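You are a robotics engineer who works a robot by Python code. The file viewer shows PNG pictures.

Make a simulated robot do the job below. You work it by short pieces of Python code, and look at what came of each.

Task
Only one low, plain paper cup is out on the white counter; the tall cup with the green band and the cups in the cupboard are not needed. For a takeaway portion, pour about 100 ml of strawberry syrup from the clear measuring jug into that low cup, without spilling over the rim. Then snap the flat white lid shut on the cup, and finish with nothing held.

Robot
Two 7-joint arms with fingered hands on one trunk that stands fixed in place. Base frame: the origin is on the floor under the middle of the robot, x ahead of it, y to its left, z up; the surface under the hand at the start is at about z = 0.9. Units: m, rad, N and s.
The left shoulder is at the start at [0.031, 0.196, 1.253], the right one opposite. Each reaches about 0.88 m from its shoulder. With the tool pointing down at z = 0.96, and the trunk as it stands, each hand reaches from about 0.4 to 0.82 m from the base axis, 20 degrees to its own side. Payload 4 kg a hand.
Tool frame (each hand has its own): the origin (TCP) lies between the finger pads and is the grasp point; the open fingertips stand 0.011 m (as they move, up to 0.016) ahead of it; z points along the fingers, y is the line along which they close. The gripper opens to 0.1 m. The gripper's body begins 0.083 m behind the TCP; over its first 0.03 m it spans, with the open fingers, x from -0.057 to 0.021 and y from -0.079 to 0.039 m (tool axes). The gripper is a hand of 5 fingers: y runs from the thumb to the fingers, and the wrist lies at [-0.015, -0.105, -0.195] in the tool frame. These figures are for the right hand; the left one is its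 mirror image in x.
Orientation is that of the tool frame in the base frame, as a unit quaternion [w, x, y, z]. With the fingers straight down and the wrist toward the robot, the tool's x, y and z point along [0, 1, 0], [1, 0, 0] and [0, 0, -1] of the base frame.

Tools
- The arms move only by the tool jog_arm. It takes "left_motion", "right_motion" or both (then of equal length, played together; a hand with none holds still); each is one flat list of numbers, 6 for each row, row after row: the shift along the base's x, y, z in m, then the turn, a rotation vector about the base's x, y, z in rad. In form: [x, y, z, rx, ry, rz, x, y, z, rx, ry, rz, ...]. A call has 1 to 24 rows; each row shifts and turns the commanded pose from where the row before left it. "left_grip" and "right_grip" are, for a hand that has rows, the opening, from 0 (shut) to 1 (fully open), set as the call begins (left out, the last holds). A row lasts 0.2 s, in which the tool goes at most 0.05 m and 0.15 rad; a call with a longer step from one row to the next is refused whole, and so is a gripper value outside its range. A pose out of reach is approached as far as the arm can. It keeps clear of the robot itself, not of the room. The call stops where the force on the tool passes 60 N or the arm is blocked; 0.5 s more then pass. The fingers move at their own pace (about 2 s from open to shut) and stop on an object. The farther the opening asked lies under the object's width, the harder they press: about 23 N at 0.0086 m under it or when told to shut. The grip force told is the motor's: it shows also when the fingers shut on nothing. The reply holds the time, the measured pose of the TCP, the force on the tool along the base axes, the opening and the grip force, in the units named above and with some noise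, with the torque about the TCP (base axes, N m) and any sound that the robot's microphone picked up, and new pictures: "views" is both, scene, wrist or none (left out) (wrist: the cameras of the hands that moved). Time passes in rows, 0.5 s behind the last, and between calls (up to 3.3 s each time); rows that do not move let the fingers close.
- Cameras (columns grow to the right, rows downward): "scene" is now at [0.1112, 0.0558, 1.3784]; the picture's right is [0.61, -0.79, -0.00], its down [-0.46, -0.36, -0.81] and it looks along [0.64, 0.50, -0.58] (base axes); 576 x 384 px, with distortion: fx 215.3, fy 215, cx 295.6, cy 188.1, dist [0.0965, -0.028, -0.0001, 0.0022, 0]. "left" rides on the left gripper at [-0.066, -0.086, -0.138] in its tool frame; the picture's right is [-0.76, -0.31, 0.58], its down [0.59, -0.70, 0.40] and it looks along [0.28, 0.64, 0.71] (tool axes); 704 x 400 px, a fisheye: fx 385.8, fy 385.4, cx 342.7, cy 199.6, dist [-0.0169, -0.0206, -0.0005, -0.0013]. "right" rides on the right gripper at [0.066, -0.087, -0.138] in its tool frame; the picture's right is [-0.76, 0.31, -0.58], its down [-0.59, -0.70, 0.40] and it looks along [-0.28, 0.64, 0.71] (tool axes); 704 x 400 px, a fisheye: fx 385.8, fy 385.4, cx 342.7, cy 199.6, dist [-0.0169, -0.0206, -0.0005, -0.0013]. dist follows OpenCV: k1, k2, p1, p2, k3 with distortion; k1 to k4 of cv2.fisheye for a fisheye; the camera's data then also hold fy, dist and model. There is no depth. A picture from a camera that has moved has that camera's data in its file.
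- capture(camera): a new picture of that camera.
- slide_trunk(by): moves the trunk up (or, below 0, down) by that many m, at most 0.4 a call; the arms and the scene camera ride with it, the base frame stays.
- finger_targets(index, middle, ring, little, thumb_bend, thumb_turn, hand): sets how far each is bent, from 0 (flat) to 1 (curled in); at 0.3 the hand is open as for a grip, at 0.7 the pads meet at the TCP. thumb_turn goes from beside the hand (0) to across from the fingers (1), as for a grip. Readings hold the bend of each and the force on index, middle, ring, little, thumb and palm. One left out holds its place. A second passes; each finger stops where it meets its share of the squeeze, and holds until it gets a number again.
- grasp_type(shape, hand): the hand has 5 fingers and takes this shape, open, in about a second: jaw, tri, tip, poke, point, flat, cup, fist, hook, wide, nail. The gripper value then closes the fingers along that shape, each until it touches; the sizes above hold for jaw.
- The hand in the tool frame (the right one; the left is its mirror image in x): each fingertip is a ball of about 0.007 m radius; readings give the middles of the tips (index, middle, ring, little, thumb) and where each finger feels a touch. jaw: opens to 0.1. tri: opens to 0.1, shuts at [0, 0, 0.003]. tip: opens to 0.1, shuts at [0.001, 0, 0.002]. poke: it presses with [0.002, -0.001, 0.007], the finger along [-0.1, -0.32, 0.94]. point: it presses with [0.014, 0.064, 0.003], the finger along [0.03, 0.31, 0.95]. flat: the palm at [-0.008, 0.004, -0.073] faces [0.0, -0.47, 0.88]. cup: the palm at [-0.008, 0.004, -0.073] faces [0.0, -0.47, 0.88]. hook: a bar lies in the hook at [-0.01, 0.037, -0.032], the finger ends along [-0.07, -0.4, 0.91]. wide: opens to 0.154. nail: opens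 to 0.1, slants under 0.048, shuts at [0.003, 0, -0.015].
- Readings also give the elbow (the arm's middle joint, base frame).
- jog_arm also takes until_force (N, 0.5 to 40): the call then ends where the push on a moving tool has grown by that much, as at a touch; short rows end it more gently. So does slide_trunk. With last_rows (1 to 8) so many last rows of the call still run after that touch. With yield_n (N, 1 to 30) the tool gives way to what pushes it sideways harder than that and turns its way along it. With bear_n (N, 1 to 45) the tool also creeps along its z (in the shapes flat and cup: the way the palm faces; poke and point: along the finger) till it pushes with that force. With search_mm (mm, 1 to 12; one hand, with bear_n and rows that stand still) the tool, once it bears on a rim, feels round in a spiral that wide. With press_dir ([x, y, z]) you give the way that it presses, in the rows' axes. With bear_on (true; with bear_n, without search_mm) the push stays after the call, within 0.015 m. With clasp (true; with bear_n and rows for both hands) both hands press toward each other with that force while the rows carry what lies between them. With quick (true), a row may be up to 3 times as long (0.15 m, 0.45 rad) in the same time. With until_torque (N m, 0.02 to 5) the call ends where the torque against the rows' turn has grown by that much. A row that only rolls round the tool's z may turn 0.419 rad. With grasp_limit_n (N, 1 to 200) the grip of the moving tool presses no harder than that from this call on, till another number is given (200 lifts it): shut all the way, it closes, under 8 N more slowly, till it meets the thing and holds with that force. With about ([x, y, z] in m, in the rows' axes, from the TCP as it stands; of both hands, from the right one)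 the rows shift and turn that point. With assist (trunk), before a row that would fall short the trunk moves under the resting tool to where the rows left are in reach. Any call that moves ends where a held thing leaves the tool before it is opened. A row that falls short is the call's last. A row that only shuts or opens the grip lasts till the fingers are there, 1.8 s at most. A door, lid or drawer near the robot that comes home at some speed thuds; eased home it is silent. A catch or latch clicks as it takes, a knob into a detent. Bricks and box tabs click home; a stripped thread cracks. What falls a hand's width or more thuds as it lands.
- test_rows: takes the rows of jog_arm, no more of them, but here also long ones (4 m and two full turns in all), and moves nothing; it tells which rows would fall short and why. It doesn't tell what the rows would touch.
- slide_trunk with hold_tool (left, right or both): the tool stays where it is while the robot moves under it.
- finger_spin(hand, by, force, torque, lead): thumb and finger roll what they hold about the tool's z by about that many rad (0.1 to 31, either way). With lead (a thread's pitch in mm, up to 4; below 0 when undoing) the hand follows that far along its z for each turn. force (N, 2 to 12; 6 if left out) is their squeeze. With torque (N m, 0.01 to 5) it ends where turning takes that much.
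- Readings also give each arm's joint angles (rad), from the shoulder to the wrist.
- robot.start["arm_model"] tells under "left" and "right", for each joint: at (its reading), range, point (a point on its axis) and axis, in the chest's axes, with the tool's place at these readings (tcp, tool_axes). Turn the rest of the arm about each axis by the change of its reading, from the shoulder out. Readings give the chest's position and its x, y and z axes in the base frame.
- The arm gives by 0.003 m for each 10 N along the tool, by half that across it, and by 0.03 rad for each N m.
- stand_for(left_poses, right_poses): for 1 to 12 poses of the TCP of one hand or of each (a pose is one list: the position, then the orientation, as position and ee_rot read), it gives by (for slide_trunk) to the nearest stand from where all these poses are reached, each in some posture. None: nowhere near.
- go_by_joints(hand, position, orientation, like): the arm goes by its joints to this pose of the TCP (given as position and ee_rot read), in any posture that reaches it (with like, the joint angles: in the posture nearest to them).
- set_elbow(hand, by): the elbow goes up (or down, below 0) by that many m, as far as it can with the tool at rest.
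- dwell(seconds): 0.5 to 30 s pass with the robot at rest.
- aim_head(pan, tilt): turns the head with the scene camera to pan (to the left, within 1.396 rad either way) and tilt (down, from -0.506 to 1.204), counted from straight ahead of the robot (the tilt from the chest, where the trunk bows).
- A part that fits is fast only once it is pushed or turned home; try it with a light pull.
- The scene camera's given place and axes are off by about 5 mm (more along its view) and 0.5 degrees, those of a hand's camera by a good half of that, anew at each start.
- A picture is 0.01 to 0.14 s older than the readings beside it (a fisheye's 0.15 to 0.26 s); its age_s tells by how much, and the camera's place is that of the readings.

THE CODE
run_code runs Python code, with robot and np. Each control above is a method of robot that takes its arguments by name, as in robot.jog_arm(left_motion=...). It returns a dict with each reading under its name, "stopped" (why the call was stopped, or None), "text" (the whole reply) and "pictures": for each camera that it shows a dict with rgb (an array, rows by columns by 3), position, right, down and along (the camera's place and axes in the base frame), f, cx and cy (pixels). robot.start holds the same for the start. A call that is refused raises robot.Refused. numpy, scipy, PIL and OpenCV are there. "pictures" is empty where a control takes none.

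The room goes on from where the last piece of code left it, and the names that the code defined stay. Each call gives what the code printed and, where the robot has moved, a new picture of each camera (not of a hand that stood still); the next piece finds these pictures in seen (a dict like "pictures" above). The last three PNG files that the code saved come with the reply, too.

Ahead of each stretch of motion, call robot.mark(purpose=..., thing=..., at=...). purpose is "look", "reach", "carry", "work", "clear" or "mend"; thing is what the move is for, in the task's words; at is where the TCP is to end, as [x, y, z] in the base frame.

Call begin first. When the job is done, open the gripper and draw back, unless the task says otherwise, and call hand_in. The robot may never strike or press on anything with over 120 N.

Request:
begin()

```text
The code runs in /workdir/runs/start0.
t: 0.0
left_position: [0.3956, 0.4584, 1.2776]
left_ee_rot: [0.0, 0.707, 0.707, 0.0]
left_ft_force: [0.1, -0.3, 0.3]
left_moment: [0.0, 0.0, -0.01]
left_grip_width: 0.0998
left_grip_force: 0.0
left_shape: jaw
left_bend: [0.3, 0.3, 0.3, 0.3, 0.3, 0.98]
left_finger forces: [0.0, 0.0, 0.0, 0.1, 0.0, 0.0]
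left_fingertips: [[-0.0063, 0.0547, -0.0003], [0.0107, 0.0573, 0.0043], [0.0279, 0.0584, -0.0006], [0.0428, 0.0534, -0.0209], [-0.0004, -0.0582, 0.0039]]
left_joint angles: [0.36, 1.555, 0.393, 1.881, 1.578, -1.642, 0.305]
left_elbow: [0.0568, 0.5404, 1.2671]
right_position: [0.6231, -0.0419, 1.2651]
right_ee_rot: [0.0, 0.707, 0.707, 0.0]
right_ft_force: [-1.5, -0.3, -0.2]
right_moment: [-0.01, 0.01, -0.04]
right_grip_width: 0.1
right_grip_force: 0.1
right_shape: jaw
right_bend: [0.3, 0.3, 0.3, 0.3, 0.3, 0.98]
right_finger forces: [0.1, 0.0, 0.0, 0.1, 0.0, 0.0]
right_fingertips: [[0.0063, 0.0548, 0.0003], [-0.011, 0.0569, 0.0044], [-0.0282, 0.0577, -0.0002], [-0.0427, 0.0527, -0.0209], [-0.0004, -0.0585, 0.0027]]
right_joint angles: [1.566, 0.239, -0.827, 1.388, 0.778, -1.869, 0.761]
right_elbow: [0.3677, -0.2572, 1.2607]
trunk travel left (down, up): [-0.45, 0.297]
chest position: [0.0116, -0.0002, 1.2534]
chest axes: [[0.9993, -0.0003, -0.0366], [0.0003, 1.0, -0.0002], [0.0366, 0.0001, 0.9993]]
head pan, tilt: [0.66, 0.62]
at 0 s; pictures: scene, right, left
```

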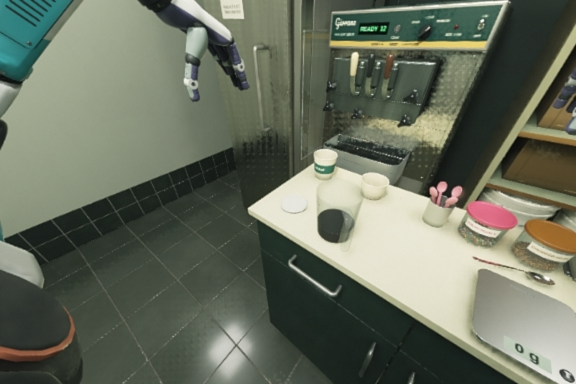

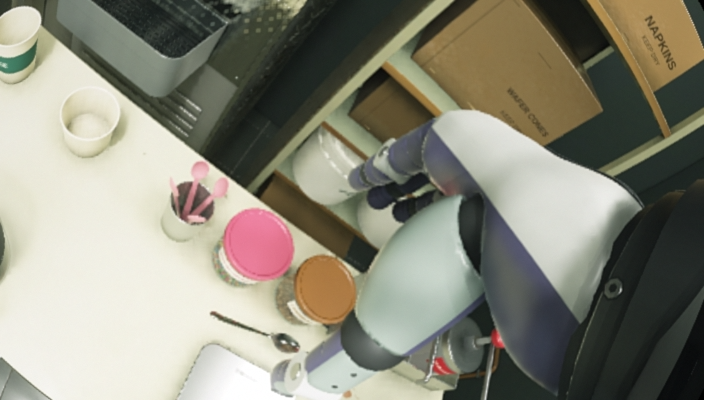

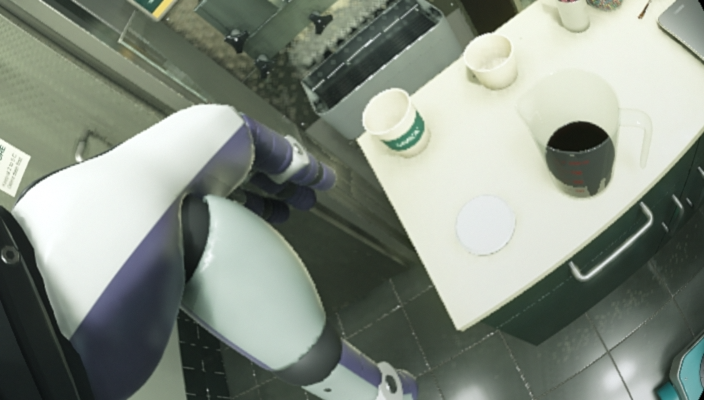

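```python
import cv2, json
from PIL import Image
st=robot.start
print(st.keys())
for k,v in st['pictures'].items():
    print(k,{a:(b if a!='rgb' else b.shape) for a,b in v.items()})
print(st['arm_model'])
def up(p,name,box=None,s=3):
    im=p['rgb'] if isinstance(p,dict) else p
    if box is not None:
        x0,y0,x1,y1=box; im=im[y0:y1,x0:x1]
    im=cv2.resize(np.ascontiguousarray(im),None,fx=s,fy=s,interpolation=cv2.INTER_CUBIC)
    Image.fromarray(im).save(name)
P0=st['pictures']
up(P0['scene'],'a.png',(230,120,470,300),5)
up(P0['left'],'b.png',(340,0,704,300),4)
up(P0['right'],'c.png',(0,0,360,400),3)
```

```text
dict_keys(['stopped', 'text', 't', 'left_position', 'left_ee_rot', 'left_ft_force', 'left_moment', 'left_grip_width', 'left_grip_force', 'left_shape', 'left_bend', 'left_finger forces', 'left_fingertips', 'left_joint angles', 'left_elbow', 'right_position', 'right_ee_rot', 'right_ft_force', 'right_moment', 'right_grip_width', 'right_grip_force', 'right_shape', 'right_bend', 'right_finger forces', 'right_fingertips', 'right_joint angles', 'right_elbow', 'trunk travel left (down, up)', 'chest position', 'chest axes', 'head pan, tilt', 'pictures', 'arm_model'])
scene {'position': array([0.1112, 0.0558, 1.3784]), 'right': array([ 6.126e-01, -7.904e-01, -1.000e-04]), 'down': array([-0.4587, -0.3555, -0.8144]), 'along': array([ 0.6436,  0.499 , -0.5803]), 'f': 215.3, 'cx': 295.6, 'cy': 188.1, 'fy': 215.0, 'dist': array([ 0.0965, -0.028 , -0.0001,  0.0022,  0.    ]), 'model': 'radial', 'age_s': 0.048, 'rgb': (384, 576, 3)}
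right {'position': array([0.5357, 0.0228, 1.4027]), 'right': array([ 0.3077, -0.7563,  0.5773]), 'down': array([-0.7031, -0.5896, -0.3977]), 'along': array([ 0.6411, -0.2835, -0.7132]), 'f': 385.8, 'cx': 342.7, 'cy': 199.6, 'fy': 385.4, 'dist': array([-0.0169, -0.0206, -0.0005, -0.0013]), 'model': 'fisheye', 'age_s': 0.234, 'rgb': (400, 704, 3)}
left {'position': array([0.3079, 0.3929, 1.4153]), 'right': array([-0.3071, -0.7567, -0.5771]), 'down': array([-0.703 ,  0.5891, -0.3985]), 'along': array([ 0.6416,  0.2833, -0.7129]), 'f': 385.8, 'cx': 342.7, 'cy': 199.6, 'fy': 385.4, 'dist': array([-0.0169, -0.0206, -0.0005, -0.0013]), 'model': 'fisheye', 'age_s': 0.21, 'rgb': (400, 704, 3)}
{'left': {'at': [0.35867, 1.55526, 0.39305, 1.88181, 1.5783, -1.64166, 0.30561], 'range': [[-1.15192, 2.96706], [-0.40143, 2.56563], [-2.56563, 2.56563], [0.03491, 2.51327], [-2.86234, 2.86234], [-2.00713, 2.00713], [-3.00197, 3.00197]], 'point': [[0.0195, 0.125, 0.0003], [0.0195, 0.196, 0.0003], [0.0201, 0.2989, -0.0012], [0.0436, 0.5393, 0.0162], [0.1208, 0.5379, 0.0885], [0.2702, 0.4732, 0.2296], [0.3049, 0.4732, 0.1869]], 'axis': [[0.0, -1.0, -0.0002], [0.9362, 0.0, 0.3515], [-0.0054, -0.9999, 0.0143], [0.6832, -0.0142, -0.7301], [-0.6935, 0.3004, -0.6549], [-0.2336, -0.9536, -0.19], [-0.6307, -0.0001, 0.776]], 'slides': [False, False, False, False, False, False, False], 'tcp': [0.3825, 0.4582, 0.0386], 'tool_axes': [[0.0002, 1.0, 0.0003], [0.9993, -0.0002, 0.0366], [0.0366, 0.0003, -0.9993]]}, 'right': {'at': [1.56486, 0.23946, -0.82641, 1.38771, 0.77772, -1.86855, 0.76114], 'range': [[-1.15192, 2.96706], [-0.40143, 2.56563], [-2.56563, 2.56563], [0.03491, 2.51327], [-2.86234, 2.86234], [-2.00713, 2.00713], [-3.00197, 3.00197]], 'point': [[0.0195, -0.1254, 0.0003], [0.0195, -0.1964, 0.0003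], [0.1195, -0.2208, -0.0003], [0.3583, -0.2561, 0.019], [0.4221, -0.2003, 0.0824], [0.498, -0.0583, 0.2255], [0.5326, -0.0582, 0.1828]], 'axis': [[0.0, -1.0, -0.0002], [-0.0055, 0.0002, -1.0], [0.9714, -0.2372, -0.0054], [-0.1566, -0.6583, 0.7363], [0.3522, 0.6593, 0.6643], [0.5358, -0.724, 0.4344], [0.6303, 0.0006, -0.7764]], 'slides': [False, False, False, False, False, False, False], 'tcp': [0.6101, -0.0432, 0.0345], 'tool_axes': [[-0.0004, 1.0, 0.0004], [0.9993, 0.0004, 0.0361], [0.0361, 0.0004, -0.9993]]}}
at 0 s; pictures: a.png, b.png, c.png
```

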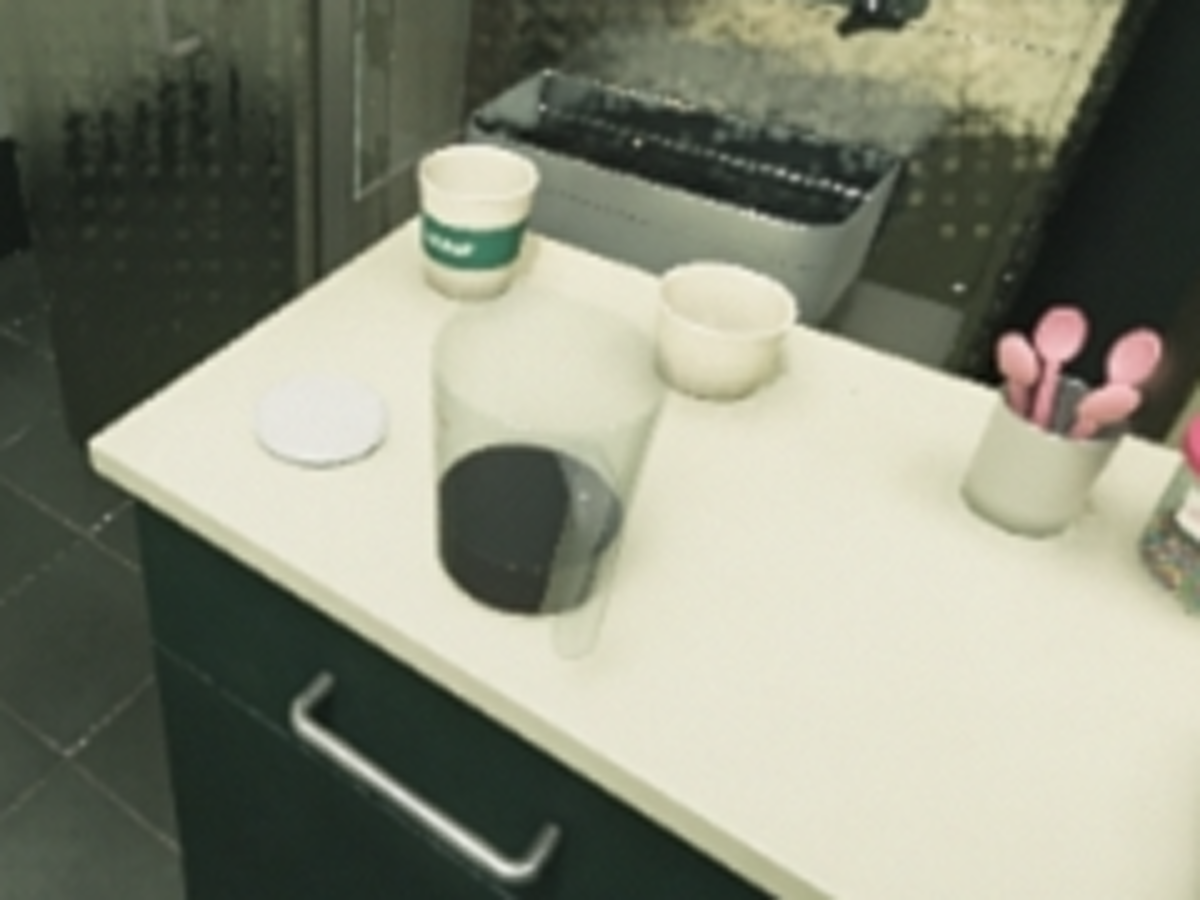

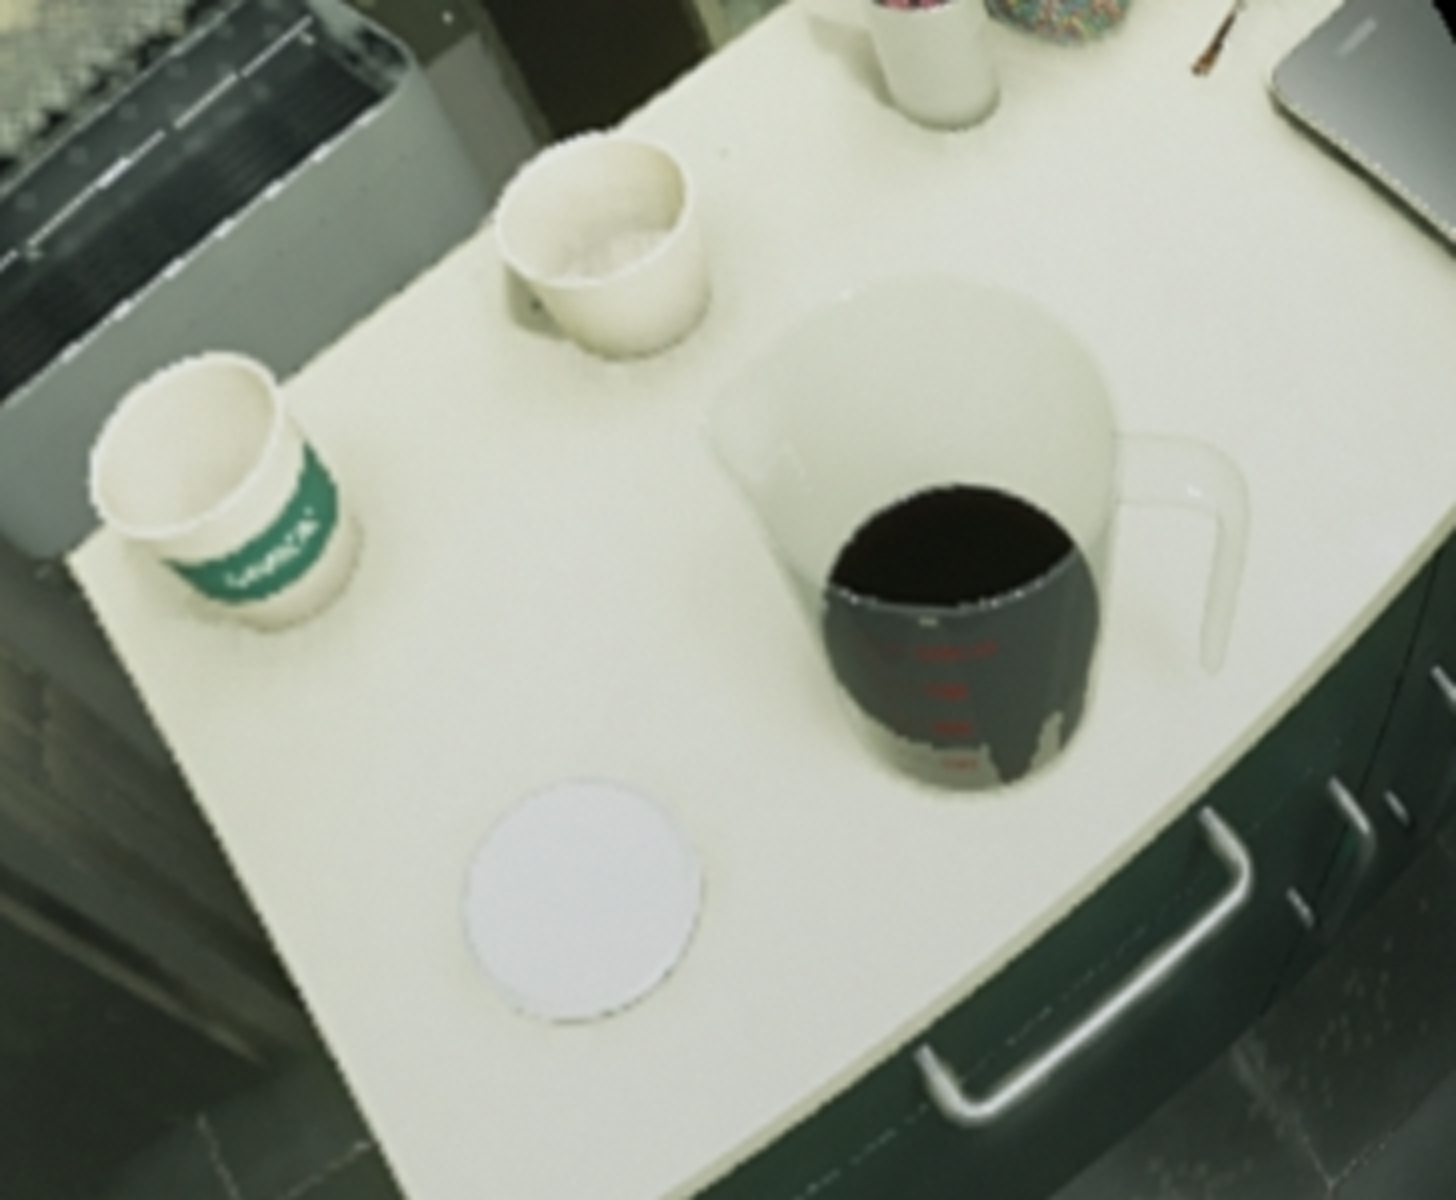

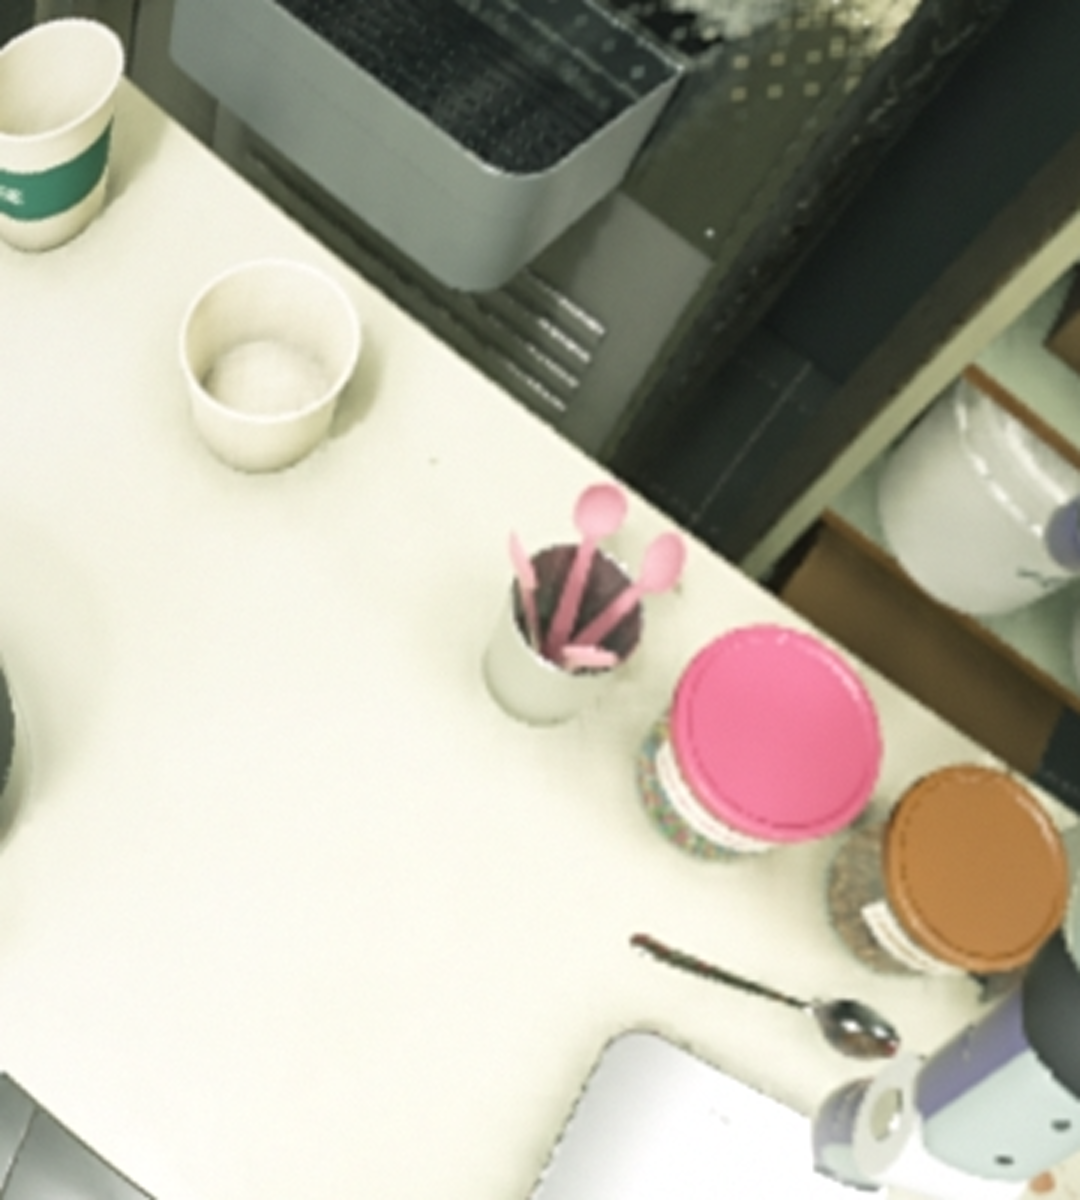

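```python
from scipy.spatial.transform import Rotation as Rot
from scipy.optimize import least_squares
np.set_printoptions(precision=4,suppress=True,linewidth=160)
def Kof(p): return np.array([[p['f'],0,p['cx']],[0,p['fy'],p['cy']],[0,0,1.]])
def Rof(p): return np.array([p['right'],p['down'],p['along']])
def proj(p,X):
    X=np.atleast_2d(np.array(X,float))
    c=(X-p['position'])@Rof(p).T
    if p['model']=='fisheye':
        r=np.hypot(c[:,0],c[:,1]); th=np.arctan2(r,c[:,2]); k=p['dist']
        td=th*(1+k[0]*th**2+k[1]*th**4+k[2]*th**6+k[3]*th**8)
        s=td/np.maximum(r,1e-12)
        return np.c_[p['f']*c[:,0]*s+p['cx'],p['fy']*c[:,1]*s+p['cy']]
    x=c[:,0]/c[:,2];y=c[:,1]/c[:,2];k1,k2,p1,p2,k3=p['dist'];r2=x*x+y*y
    d=1+k1*r2+k2*r2**2+k3*r2**3
    xd=x*d+2*p1*x*y+p2*(r2+2*x*x); yd=y*d+p1*(r2+2*y*y)+2*p2*x*y
    return np.c_[p['f']*xd+p['cx'],p['fy']*yd+p['cy']]
def ray(p,uv):
    uv=np.atleast_2d(np.array(uv,float)).reshape(-1,1,2)
    if p['model']=='fisheye':
        n=cv2.fisheye.undistortPoints(uv,Kof(p),np.array(p['dist'],float)).reshape(-1,2)
    else:
        n=cv2.undistortPointsIter(uv,Kof(p),np.array(p['dist'],float),None,None,(3,50,1e-9)).reshape(-1,2)
    d=np.c_[n,np.ones(len(n))]@Rof(p)
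    return d/np.linalg.norm(d,axis=1)[:,None]
def onz(p,uv,z):
    d=ray(p,uv); t=(z-p['position'][2])/d[:,2]
    return p['position']+d*t[:,None]
def tri(obs):
    A=np.zeros((3,3));b=np.zeros(3)
    for p,uv in obs:
        d=ray(p,uv)[0];M=np.eye(3)-np.outer(d,d);A+=M;b+=M@p['position']
    X=np.linalg.solve(A,b)
    return X,[np.round(proj(p,X)[0]-uv,1) for p,uv in obs]
def avg(cam,n=8):
    ps=[robot.capture(camera=cam) for i in range(n)]
    ps=[q['pictures'][cam] if 'pictures' in q else q for q in ps]
    p=dict(ps[-1]); p['f32']=np.mean([q['rgb'].astype(np.float32) for q in ps],0); p['rgb']=np.clip(p['f32']+.5,0,255).astype(np.uint8)
    for k in ['position','right','down','along']: p[k]=np.mean([q[k] for q in ps],0)
    return p
r=robot.capture(camera='left'); print(r.keys()); print(r.get('text'))
A0={c:avg(c,10) for c in ['scene','left','right']}
def enh(p,name,box,s=6,lo=None,hi=None,pts=None):
    x0,y0,x1,y1=box
    im=(p['f32'] if 'f32' in p else p['rgb'].astype(np.float32))[y0:y1,x0:x1]
    if lo is not None: im=(im-lo)/(hi-lo)*255
    im=cv2.resize(np.ascontiguousarray(im),None,fx=s,fy=s,interpolation=cv2.INTER_CUBIC)
    im=np.ascontiguousarray(np.clip(im,0,255).astype(np.uint8))
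    if pts is not None:
        for i,P in enumerate(pts):
            col=[(255,0,0),(0,160,255),(0,220,0),(255,0,255),(255,160,0)][i%5]
            for u,v in proj(p,P):
                if np.isfinite(u) and abs(u)<5000 and abs(v)<5000: cv2.circle(im,(int(round((u-x0+.5)*s-.5)),int(round((v-y0+.5)*s-.5))),1,col,-1)
    Image.fromarray(im).save(name)
def px(box,s,uv):
    return (np.array(uv,float)+.5)/s-.5+np.array(box[:2])
enh(A0['left'],'a.png',(500,55,670,210),7,150,235)
enh(A0['scene'],'b.png',(300,160,400,260),10,130,240)
enh(A0['left'],'c.png',(535,115,625,205),12,0,130)
```

```text
dict_keys(['stopped', 'text', 'taken', 'pictures'])
taken
at 0 s; pictures: a.png, b.png, c.png
```

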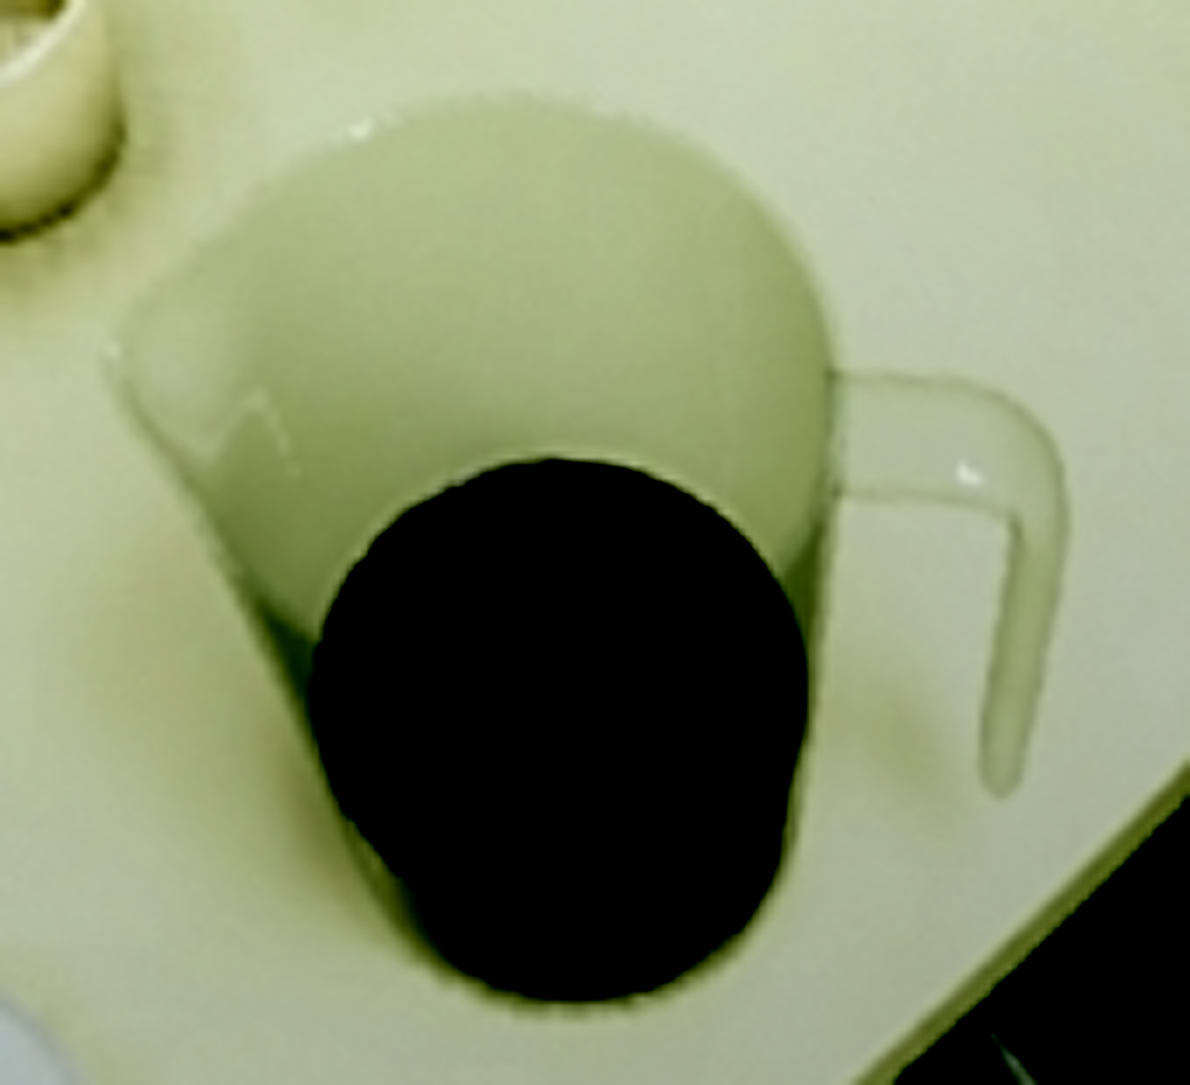

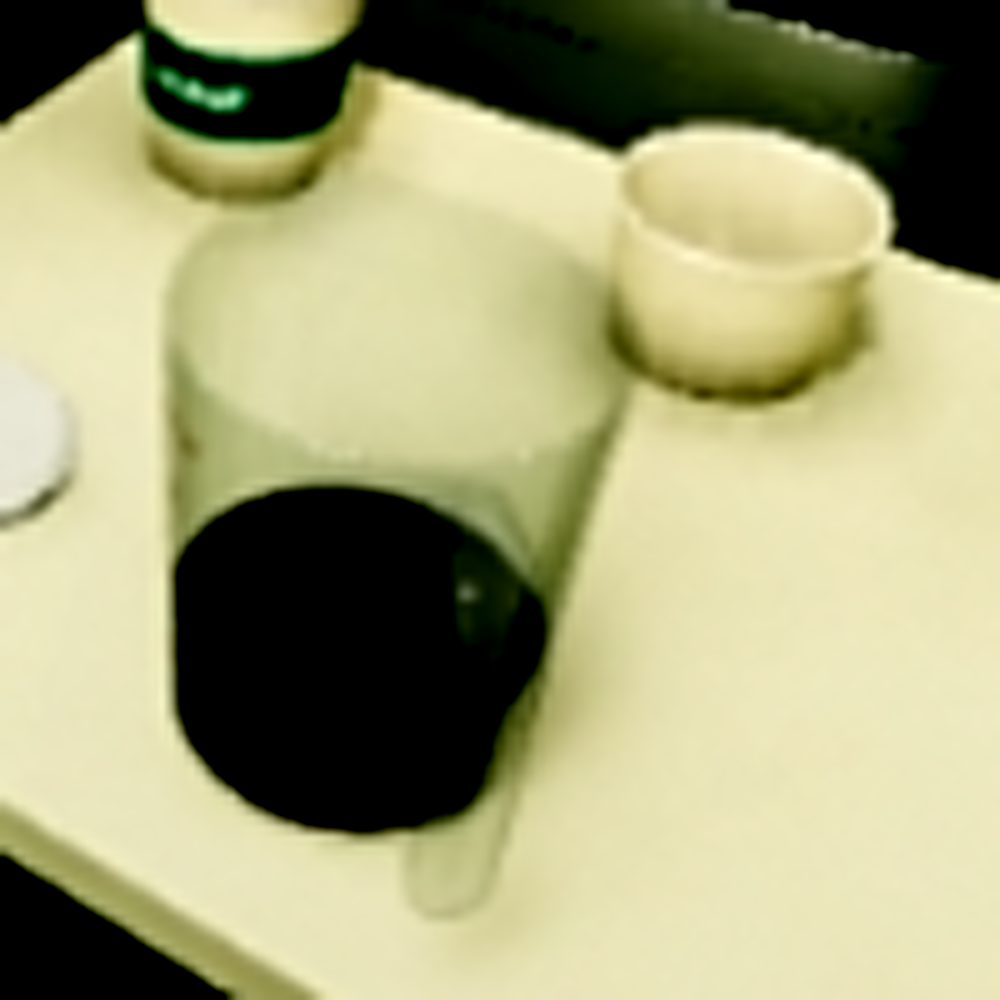

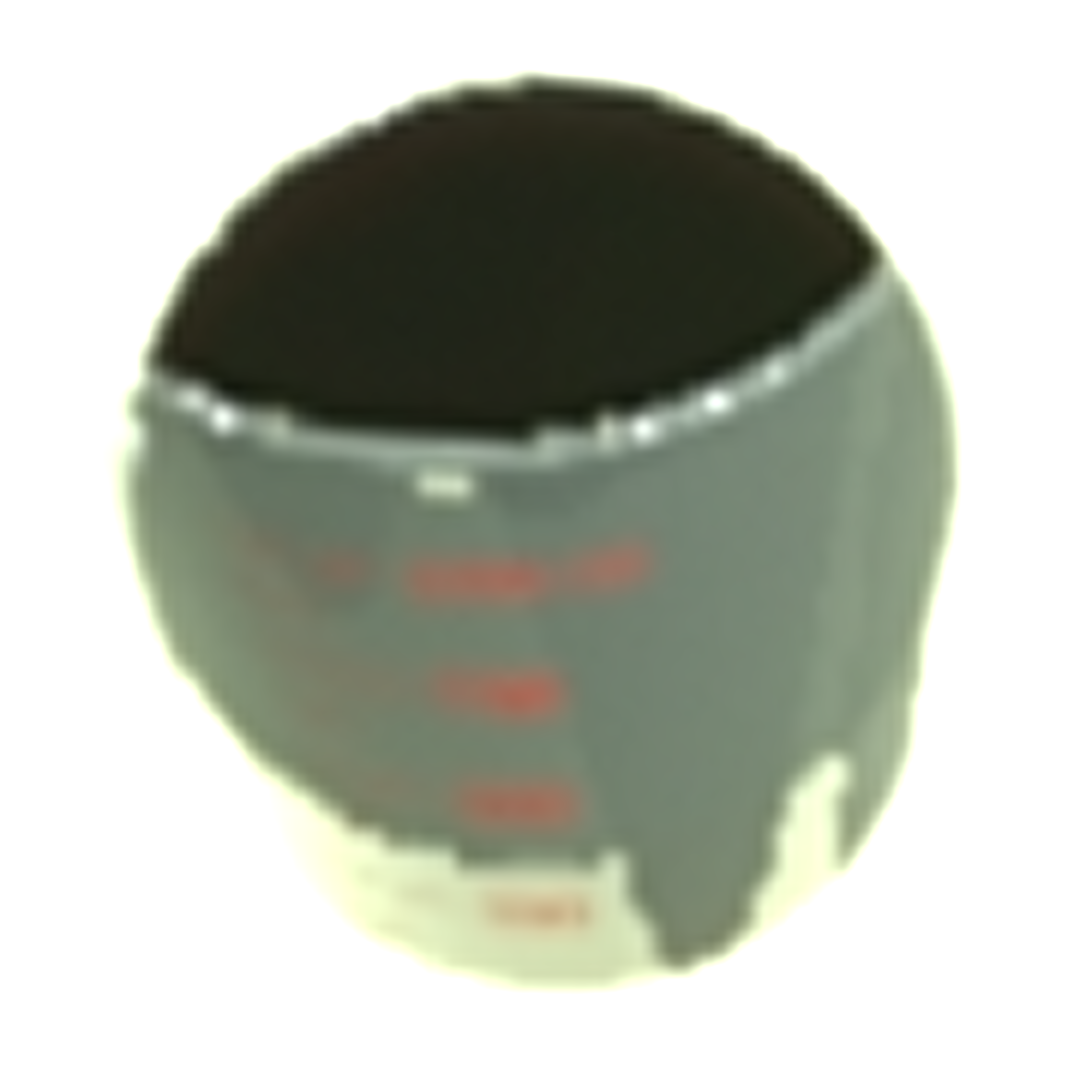

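```python
enh(A0['left'],'a.png',(455,22,535,102),12,120,240)
enh(A0['right'],'b.png',(50,78,135,163),12,150,255)
enh(A0['left'],'c.png',(445,185,525,265),12,150,235)
```

```text
at 0 s; pictures: a.png, b.png, c.png
```

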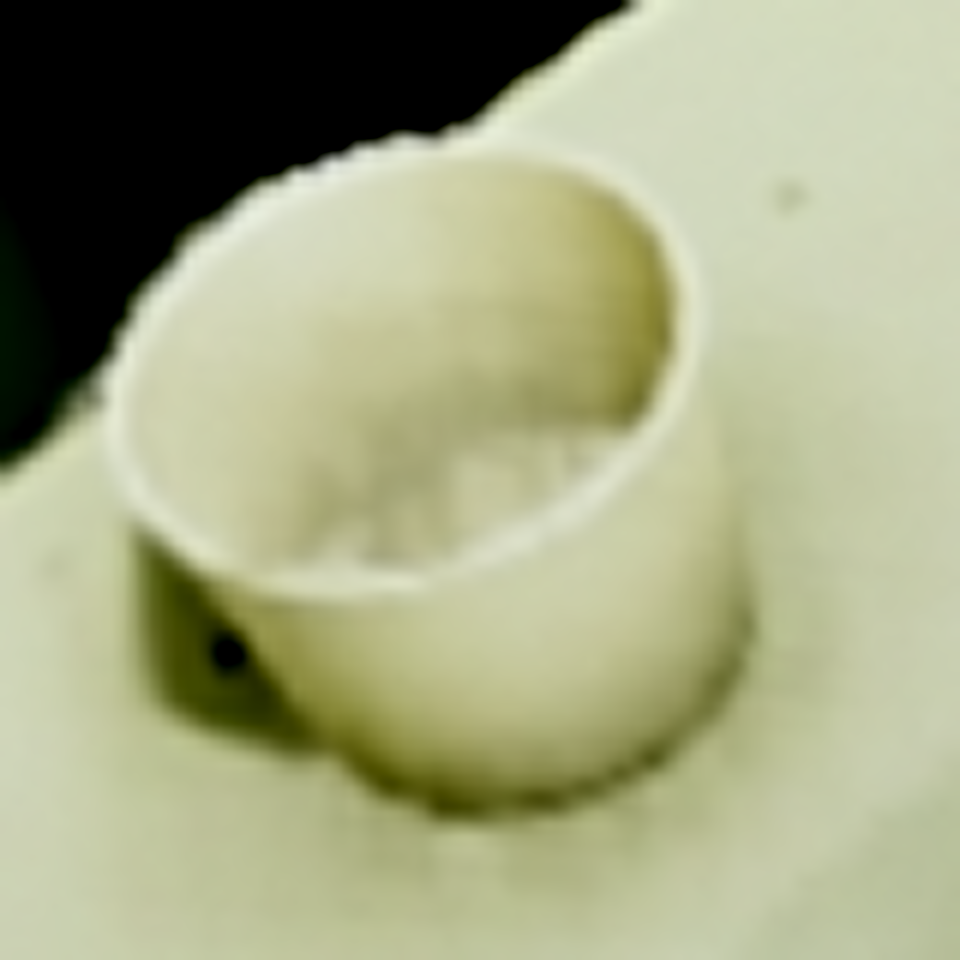

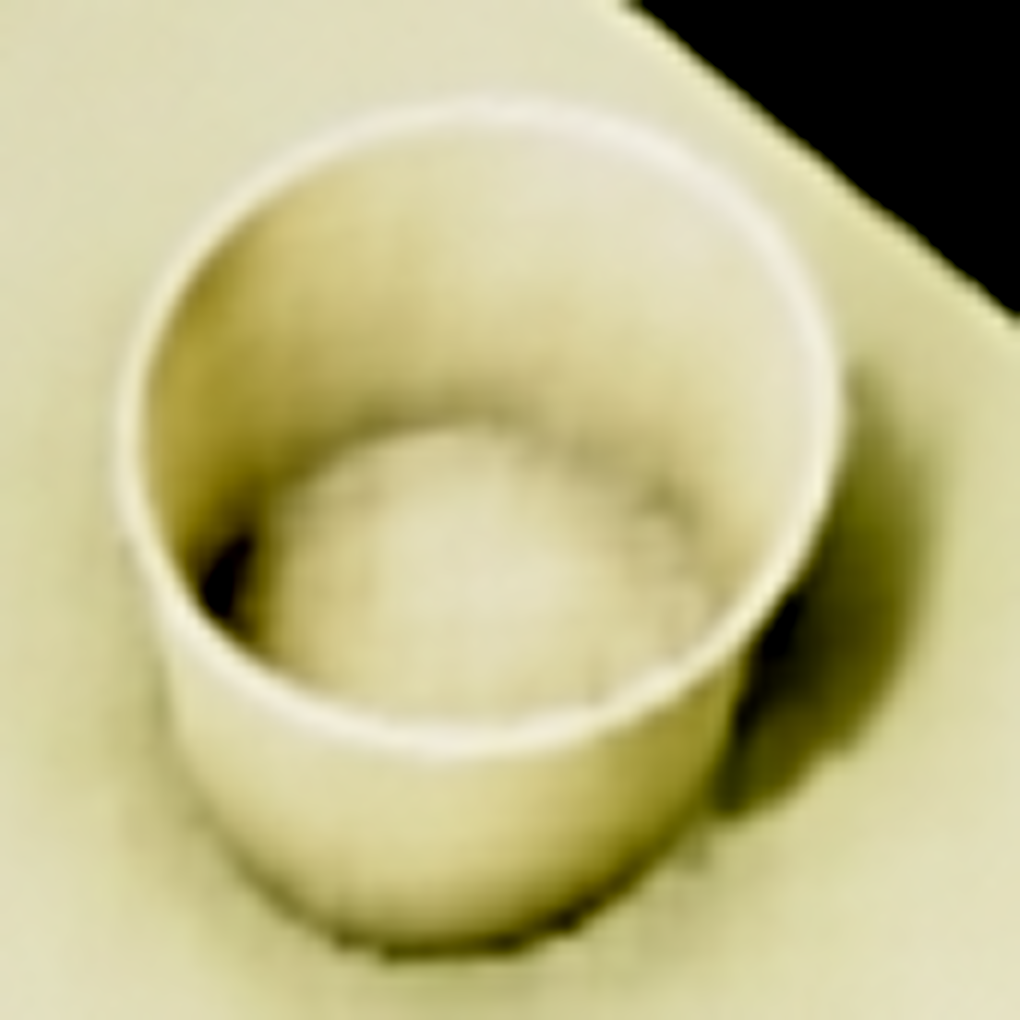

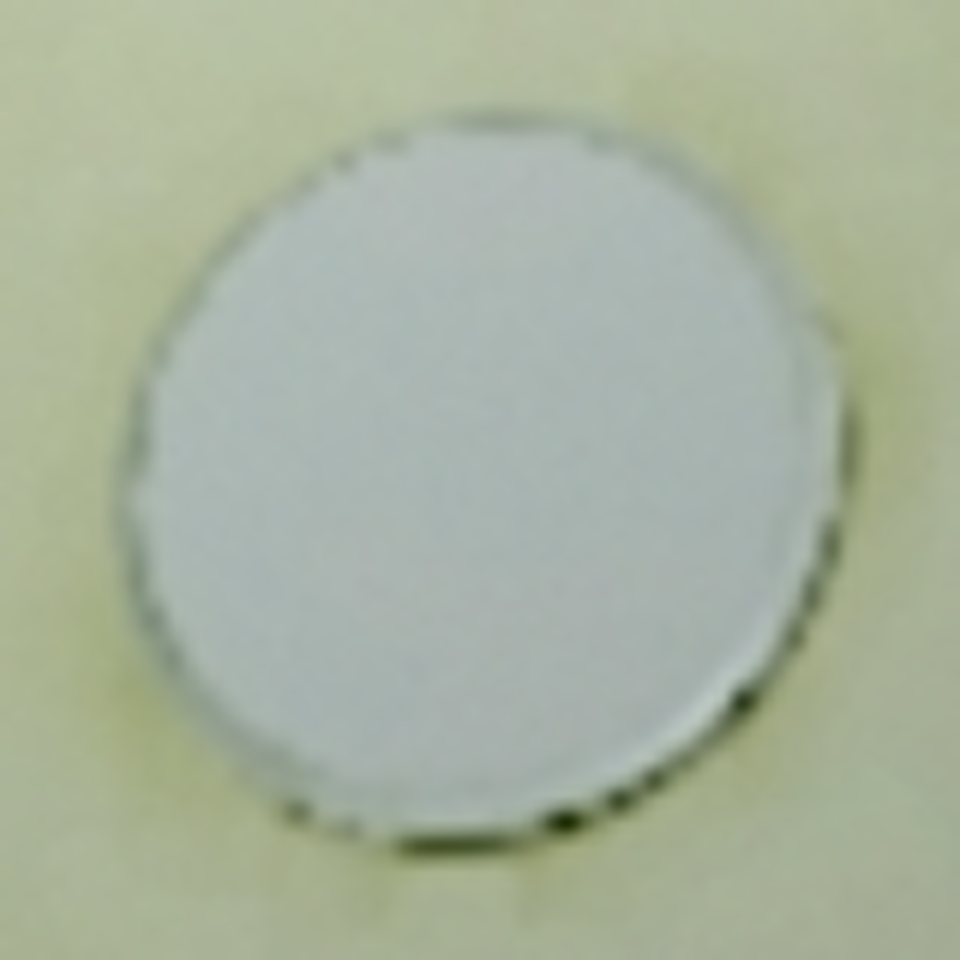

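```python
L,Rr,S=A0['left'],A0['right'],A0['scene']
bl=(455,22,535,102); br=(50,78,135,163); bs=(300,160,400,260); bj=(500,55,670,210); bd=(445,185,525,265); bq=(535,115,625,205)
print('speck',tri([(L,px(bl,12,(790,195))),(Rr,px((0,0),3,(433,460)))]))
def circ(c,r,z,n=200):
    a=np.linspace(0,2*np.pi,n,endpoint=False); return np.c_[c[0]+r*np.cos(a),c[1]+r*np.sin(a),np.full(n,z)]
def cres(obs,c,r,z):
    out=[]
    for p,uv in obs:
        X=onz(p,uv,z); out+=list(np.hypot(X[:,0]-c[0],X[:,1]-c[1])-r)
    return np.array(out)
def fitc(obs,z=None,z0=.95):
    X=onz(obs[0][0],obs[0][1],z0 if z is None else z).mean(0)
    if z is None:
        s=least_squares(lambda q:cres(obs,q[:2],q[2],q[3]),[X[0],X[1],.04,z0])
    else:
        s=least_squares(lambda q:cres(obs,q[:2],q[2],z),[X[0],X[1],.04])
    return s.x,np.std(s.fun)
rimL=px(bl,12,[(115,420),(135,500),(215,565),(340,585),(460,560),(570,510),(655,430),(692,320),(670,230),(600,165),(490,140),(360,160),(250,210),(165,300)])
rimR=px(br,12,[(128,430),(160,310),(250,190),(370,125),(500,105),(650,145),(770,245),(828,400),(800,555),(700,665),(580,725),(440,742),(300,705),(180,610)])
rimS=px(bs,10,[(622,180),(650,140),(730,125),(810,140),(870,180),(888,222),(850,260),(770,268),(690,248),(640,215)])
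print('rim LR',fitc([(L,rimL),(Rr,rimR)])); print('rim all',fitc([(L,rimL),(Rr,rimR),(S,rimS)]))
baseL=px(bl,12,[(350,765),(420,800),(490,808),(570,795),(650,760),(710,700),(745,635)])
baseR=px(br,12,[(210,820),(280,900),(350,940),(440,955),(520,940),(600,900),(670,835)])
baseS=px(bs,10,[(625,345),(680,385),(740,397),(795,385),(840,345)])
print('base LR',fitc([(L,baseL),(Rr,baseR)],z0=.9)); print('base all',fitc([(L,baseL),(Rr,baseR),(S,baseS)],z0=.9))
# corners of counter
print('corner near',tri([(L,np.array([458.5,329.])),(S,px((230,120),5,(88,443)))]))
lidL=px(bd,12,[(120,500),(150,370),(240,225),(350,150),(490,112),(620,135),(740,215),(810,320)])
lidLb=px(bd,12,[(850,440),(830,560),(745,700),(620,800),(450,845),(300,812)])
for z in [.9,.905,.91]: print(z,fitc([(L,lidL)],z),fitc([(L,lidLb)],z))
# jug liquid top
liqL=px(bq,12,[(125,480),(150,360),(230,215),(370,125),(540,75),(680,100),(800,175),(885,260),(945,390),(955,480),(180,660),(290,800),(440,850),(580,868)])
liqS=px(bs,10,[(177,570),(215,520),(280,492),(350,485),(420,502),(480,540),(530,590),(547,630)])
print('liq',fitc([(L,liqL),(S,liqS)]))
jrL=px(bj,7,[(300,160),(400,115),(510,92),(620,115),(720,165),(790,250),(828,350),(830,470),(790,570),(260,595)])
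jrL=np.r_[jrL,px(bq,12,[(220,415),(420,452),(645,430),(780,370),(870,290)])]
jrS=px(bs,10,[(168,310),(190,365),(250,420),(340,455),(440,467),(525,452),(600,415),(630,360),(590,275),(520,230),(185,255)])
print('jug rim',fitc([(L,jrL),(S,jrS)],z0=1.05))
jbL=px(bj,7,[(420,950),(490,1000),(580,1018),(670,1000),(750,935),(790,860)])
jbS=px(bs,10,[(180,720),(220,785),(290,822),(360,833),(430,825),(480,790)])
print('jug base',fitc([(L,jbL),(S,jbS)],z=.903))
print('handle tip',tri([(L,px(bj,7,(1000,785))),(S,px(bs,10,(447,905)))]))
print('handle glint',tri([(L,px(bj,7,(968,472))),(S,px(bs,10,(468,592)))]))
print('spout',tri([(L,px(bj,7,(108,352))),(S,px(bs,10,(350,170)))]))
```

```text
speck (array([0.8163, 0.138 , 0.9039]), [array([-0.5, -0.2]), array([-0.1,  0.6])])
rim LR (array([0.78  , 0.2252, 0.0437, 0.9612]), np.float64(0.0006706888809976688))
rim all (array([0.7772, 0.2256, 0.0436, 0.9659]), np.float64(0.0022189253768709304))
base LR (array([0.7804, 0.2259, 0.0356, 0.9009]), np.float64(0.0002732245592343235))
base all (array([0.7795, 0.2264, 0.0384, 0.9071]), np.float64(0.0013039914105175108))
corner near (array([0.4458, 0.5162, 0.9078]), [array([-0. ,  1.5]), array([ 0.6, -0.2])])
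0.9 (array([0.5659, 0.4092, 0.0459]), np.float64(0.0004084677019860016)) (array([0.5635, 0.4087, 0.0478]), np.float64(0.00014079415053452744))
0.905 (array([0.5634, 0.4091, 0.0455]), np.float64(0.000404504304916488)) (array([0.5611, 0.4085, 0.0473]), np.float64(0.00013942801284256713))
0.91 (array([0.5609, 0.4089, 0.045 ]), np.float64(0.00040054090784696797)) (array([0.5586, 0.4083, 0.0468]), np.float64(0.00013806187515061968))
liq (array([0.5355, 0.2422, 0.0505, 0.9469]), np.float64(0.0008662698014108286))
jug rim (array([0.5358, 0.2423, 0.0587, 1.0477]), np.float64(0.0012235306992551562))
jug base (array([0.5337, 0.2436, 0.0467]), np.float64(0.0011615999670333606))
handle tip (array([0.4668, 0.1786, 0.9313]), [array([-0.2, -1.4]), array([-0.7,  0.4])])
handle glint (array([0.4742, 0.1876, 1.0304]), [array([0.2, 1.3]), array([ 0.5, -0.4])])
spout (array([0.5918, 0.2885, 1.046 ]), [array([-0.2, -0.8]), array([-0.3,  0.2])])
at 0 s; pictures: none, as the robot has not moved
```

```python
ZC=0.901
for nm,uv in [('near corner',(458.5,329)),('far corner',(357.5,139)),('front edge',(600,244)),('front edge2',(700,131))]:
    print(nm,onz(L,uv,ZC))
print('tall base',fitc([(L,px((340,0),4,[(215,610),(270,630),(320,615),(355,570)]))],z=ZC))
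print('spoon holder',fitc([(Rr,px((0,0),3,[(487,665),(505,708),(540,723),(580,712)]))],z=ZC))
print('jug base L',fitc([(L,jbL)],z=ZC))
def q2R(q): return Rot.from_quat([q[1],q[2],q[3],q[0]])
def R2q(R):
    q=R.as_quat(); return [q[3],q[0],q[1],q[2]]
def sideR(az):
    a=np.radians(az); z=np.array([np.cos(a),np.sin(a),0]); x=np.array([0,0,-1.]); return Rot.from_matrix(np.c_[x,np.cross(z,x),z])
def torows(p0,R0,poses):
    rows=[]
    for p,R in poses:
        rows+=list(np.array(p)-p0)+list((R*R0.inv()).as_rotvec()); p0=np.array(p);R0=R
    return [float(v) for v in rows]
def chk(rows):
    a=np.array(rows).reshape(-1,6); return len(a),np.linalg.norm(a[:,:3],axis=1).max(),np.linalg.norm(a[:,3:],axis=1).max()
cp=np.array(st['left_position']); cR=q2R(st['left_ee_rot'])
JC=np.array([0.5355,0.2425,ZC]); CUP=np.array([0.780,0.2255,0.962]); SP=41.5
Rg=sideR(-75); zt=Rg.apply([0,0,1]); 
pg=JC+[0,0,0.084]+0.012*zt; ppre=pg-0.11*zt
sd=np.array([np.cos(np.radians(SP)),np.sin(np.radians(SP)),0]); ax=np.cross([0,0,1],sd)
lip0=JC+0.072*sd+[0,0,0.146]
def tilt(th,lip):
    T=Rot.from_rotvec(ax*np.radians(th)); return lip+T.apply(pg-lip0),T*Rg
poses=[(ppre,Rg),(pg,Rg),(pg+[0,0,.03],Rg),tilt(30,CUP-0.05*sd+[0,0,.09]),tilt(58,CUP-0.015*sd+[0,0,.035]),tilt(75,CUP-0.015*sd+[0,0,.028])]
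for p,R in poses: print(p,np.round(R2q(R),3))
print(robot.test_rows(left_motion=torows(cp,cR,poses))['text'])
# volume model
def jugvol(th,rb=0.0455,rt=0.057,H=0.144,sl=0.071):
    hs=np.linspace(0,H,400); r=rb+(rt-rb)*hs/H; t=np.radians(th)
    s0=sl-(H-hs)/np.tan(t)  # liquid where s>s0
    u=np.clip(s0/r,-1,1); A=r*r*(np.arccos(u)-u*np.sqrt(1-u*u)); return A.mean()*H*1e6
for th in range(50,76,2): print(th,round(jugvol(th)),round(jugvol(th,sl=0.057)))
hs=np.linspace(0,.043,100);print('V0',(np.pi*(0.0455+0.0115*hs/.144)**2).mean()*.043e6)
```

```text
near corner [[0.4495 0.5169 0.901 ]]
far corner [[0.8752 0.5157 0.901 ]]
front edge [[0.4315 0.291  0.901 ]]
front edge2 [[0.4469 0.0412 0.901 ]]
tall base (array([0.7871, 0.4283, 0.0403]), np.float64(0.000862456086950399))
spoon holder (array([0.7655, 0.0326, 0.027 ]), np.float64(0.0003137810318772061))
jug base L (array([0.5351, 0.2414, 0.0486]), np.float64(0.00017724167089291974))
[0.5101 0.3372 0.985 ] [ 0.561  0.43   0.561 -0.43 ]
[0.5386 0.2309 0.985 ] [ 0.561  0.43   0.561 -0.43 ]
[0.5386 0.2309 1.015 ] [ 0.561  0.43   0.561 -0.43 ]
[0.6763 0.1194 1.037 ] [ 0.507  0.236  0.577 -0.595]
[0.7058 0.1455 1.0297] [ 0.425  0.04   0.556 -0.713]
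[0.716  0.1546 1.0487] [ 0.363 -0.081  0.527 -0.764]
every row is in reach
left fingertips at the last pose, as now bent (base frame): [[0.746, 0.149, 1.003], [0.736, 0.134, 0.998], [0.722, 0.126, 0.991], [0.699, 0.133, 0.983], [0.69, 0.163, 1.1]]
50 451 588
52 405 550
54 358 509
56 312 465
58 269 420
60 227 376
62 189 333
64 153 292
66 120 253
68 91 215
70 65 179
72 42 146
74 24 115
V0 301.30796963334575
at 0 s; pictures: scene
```

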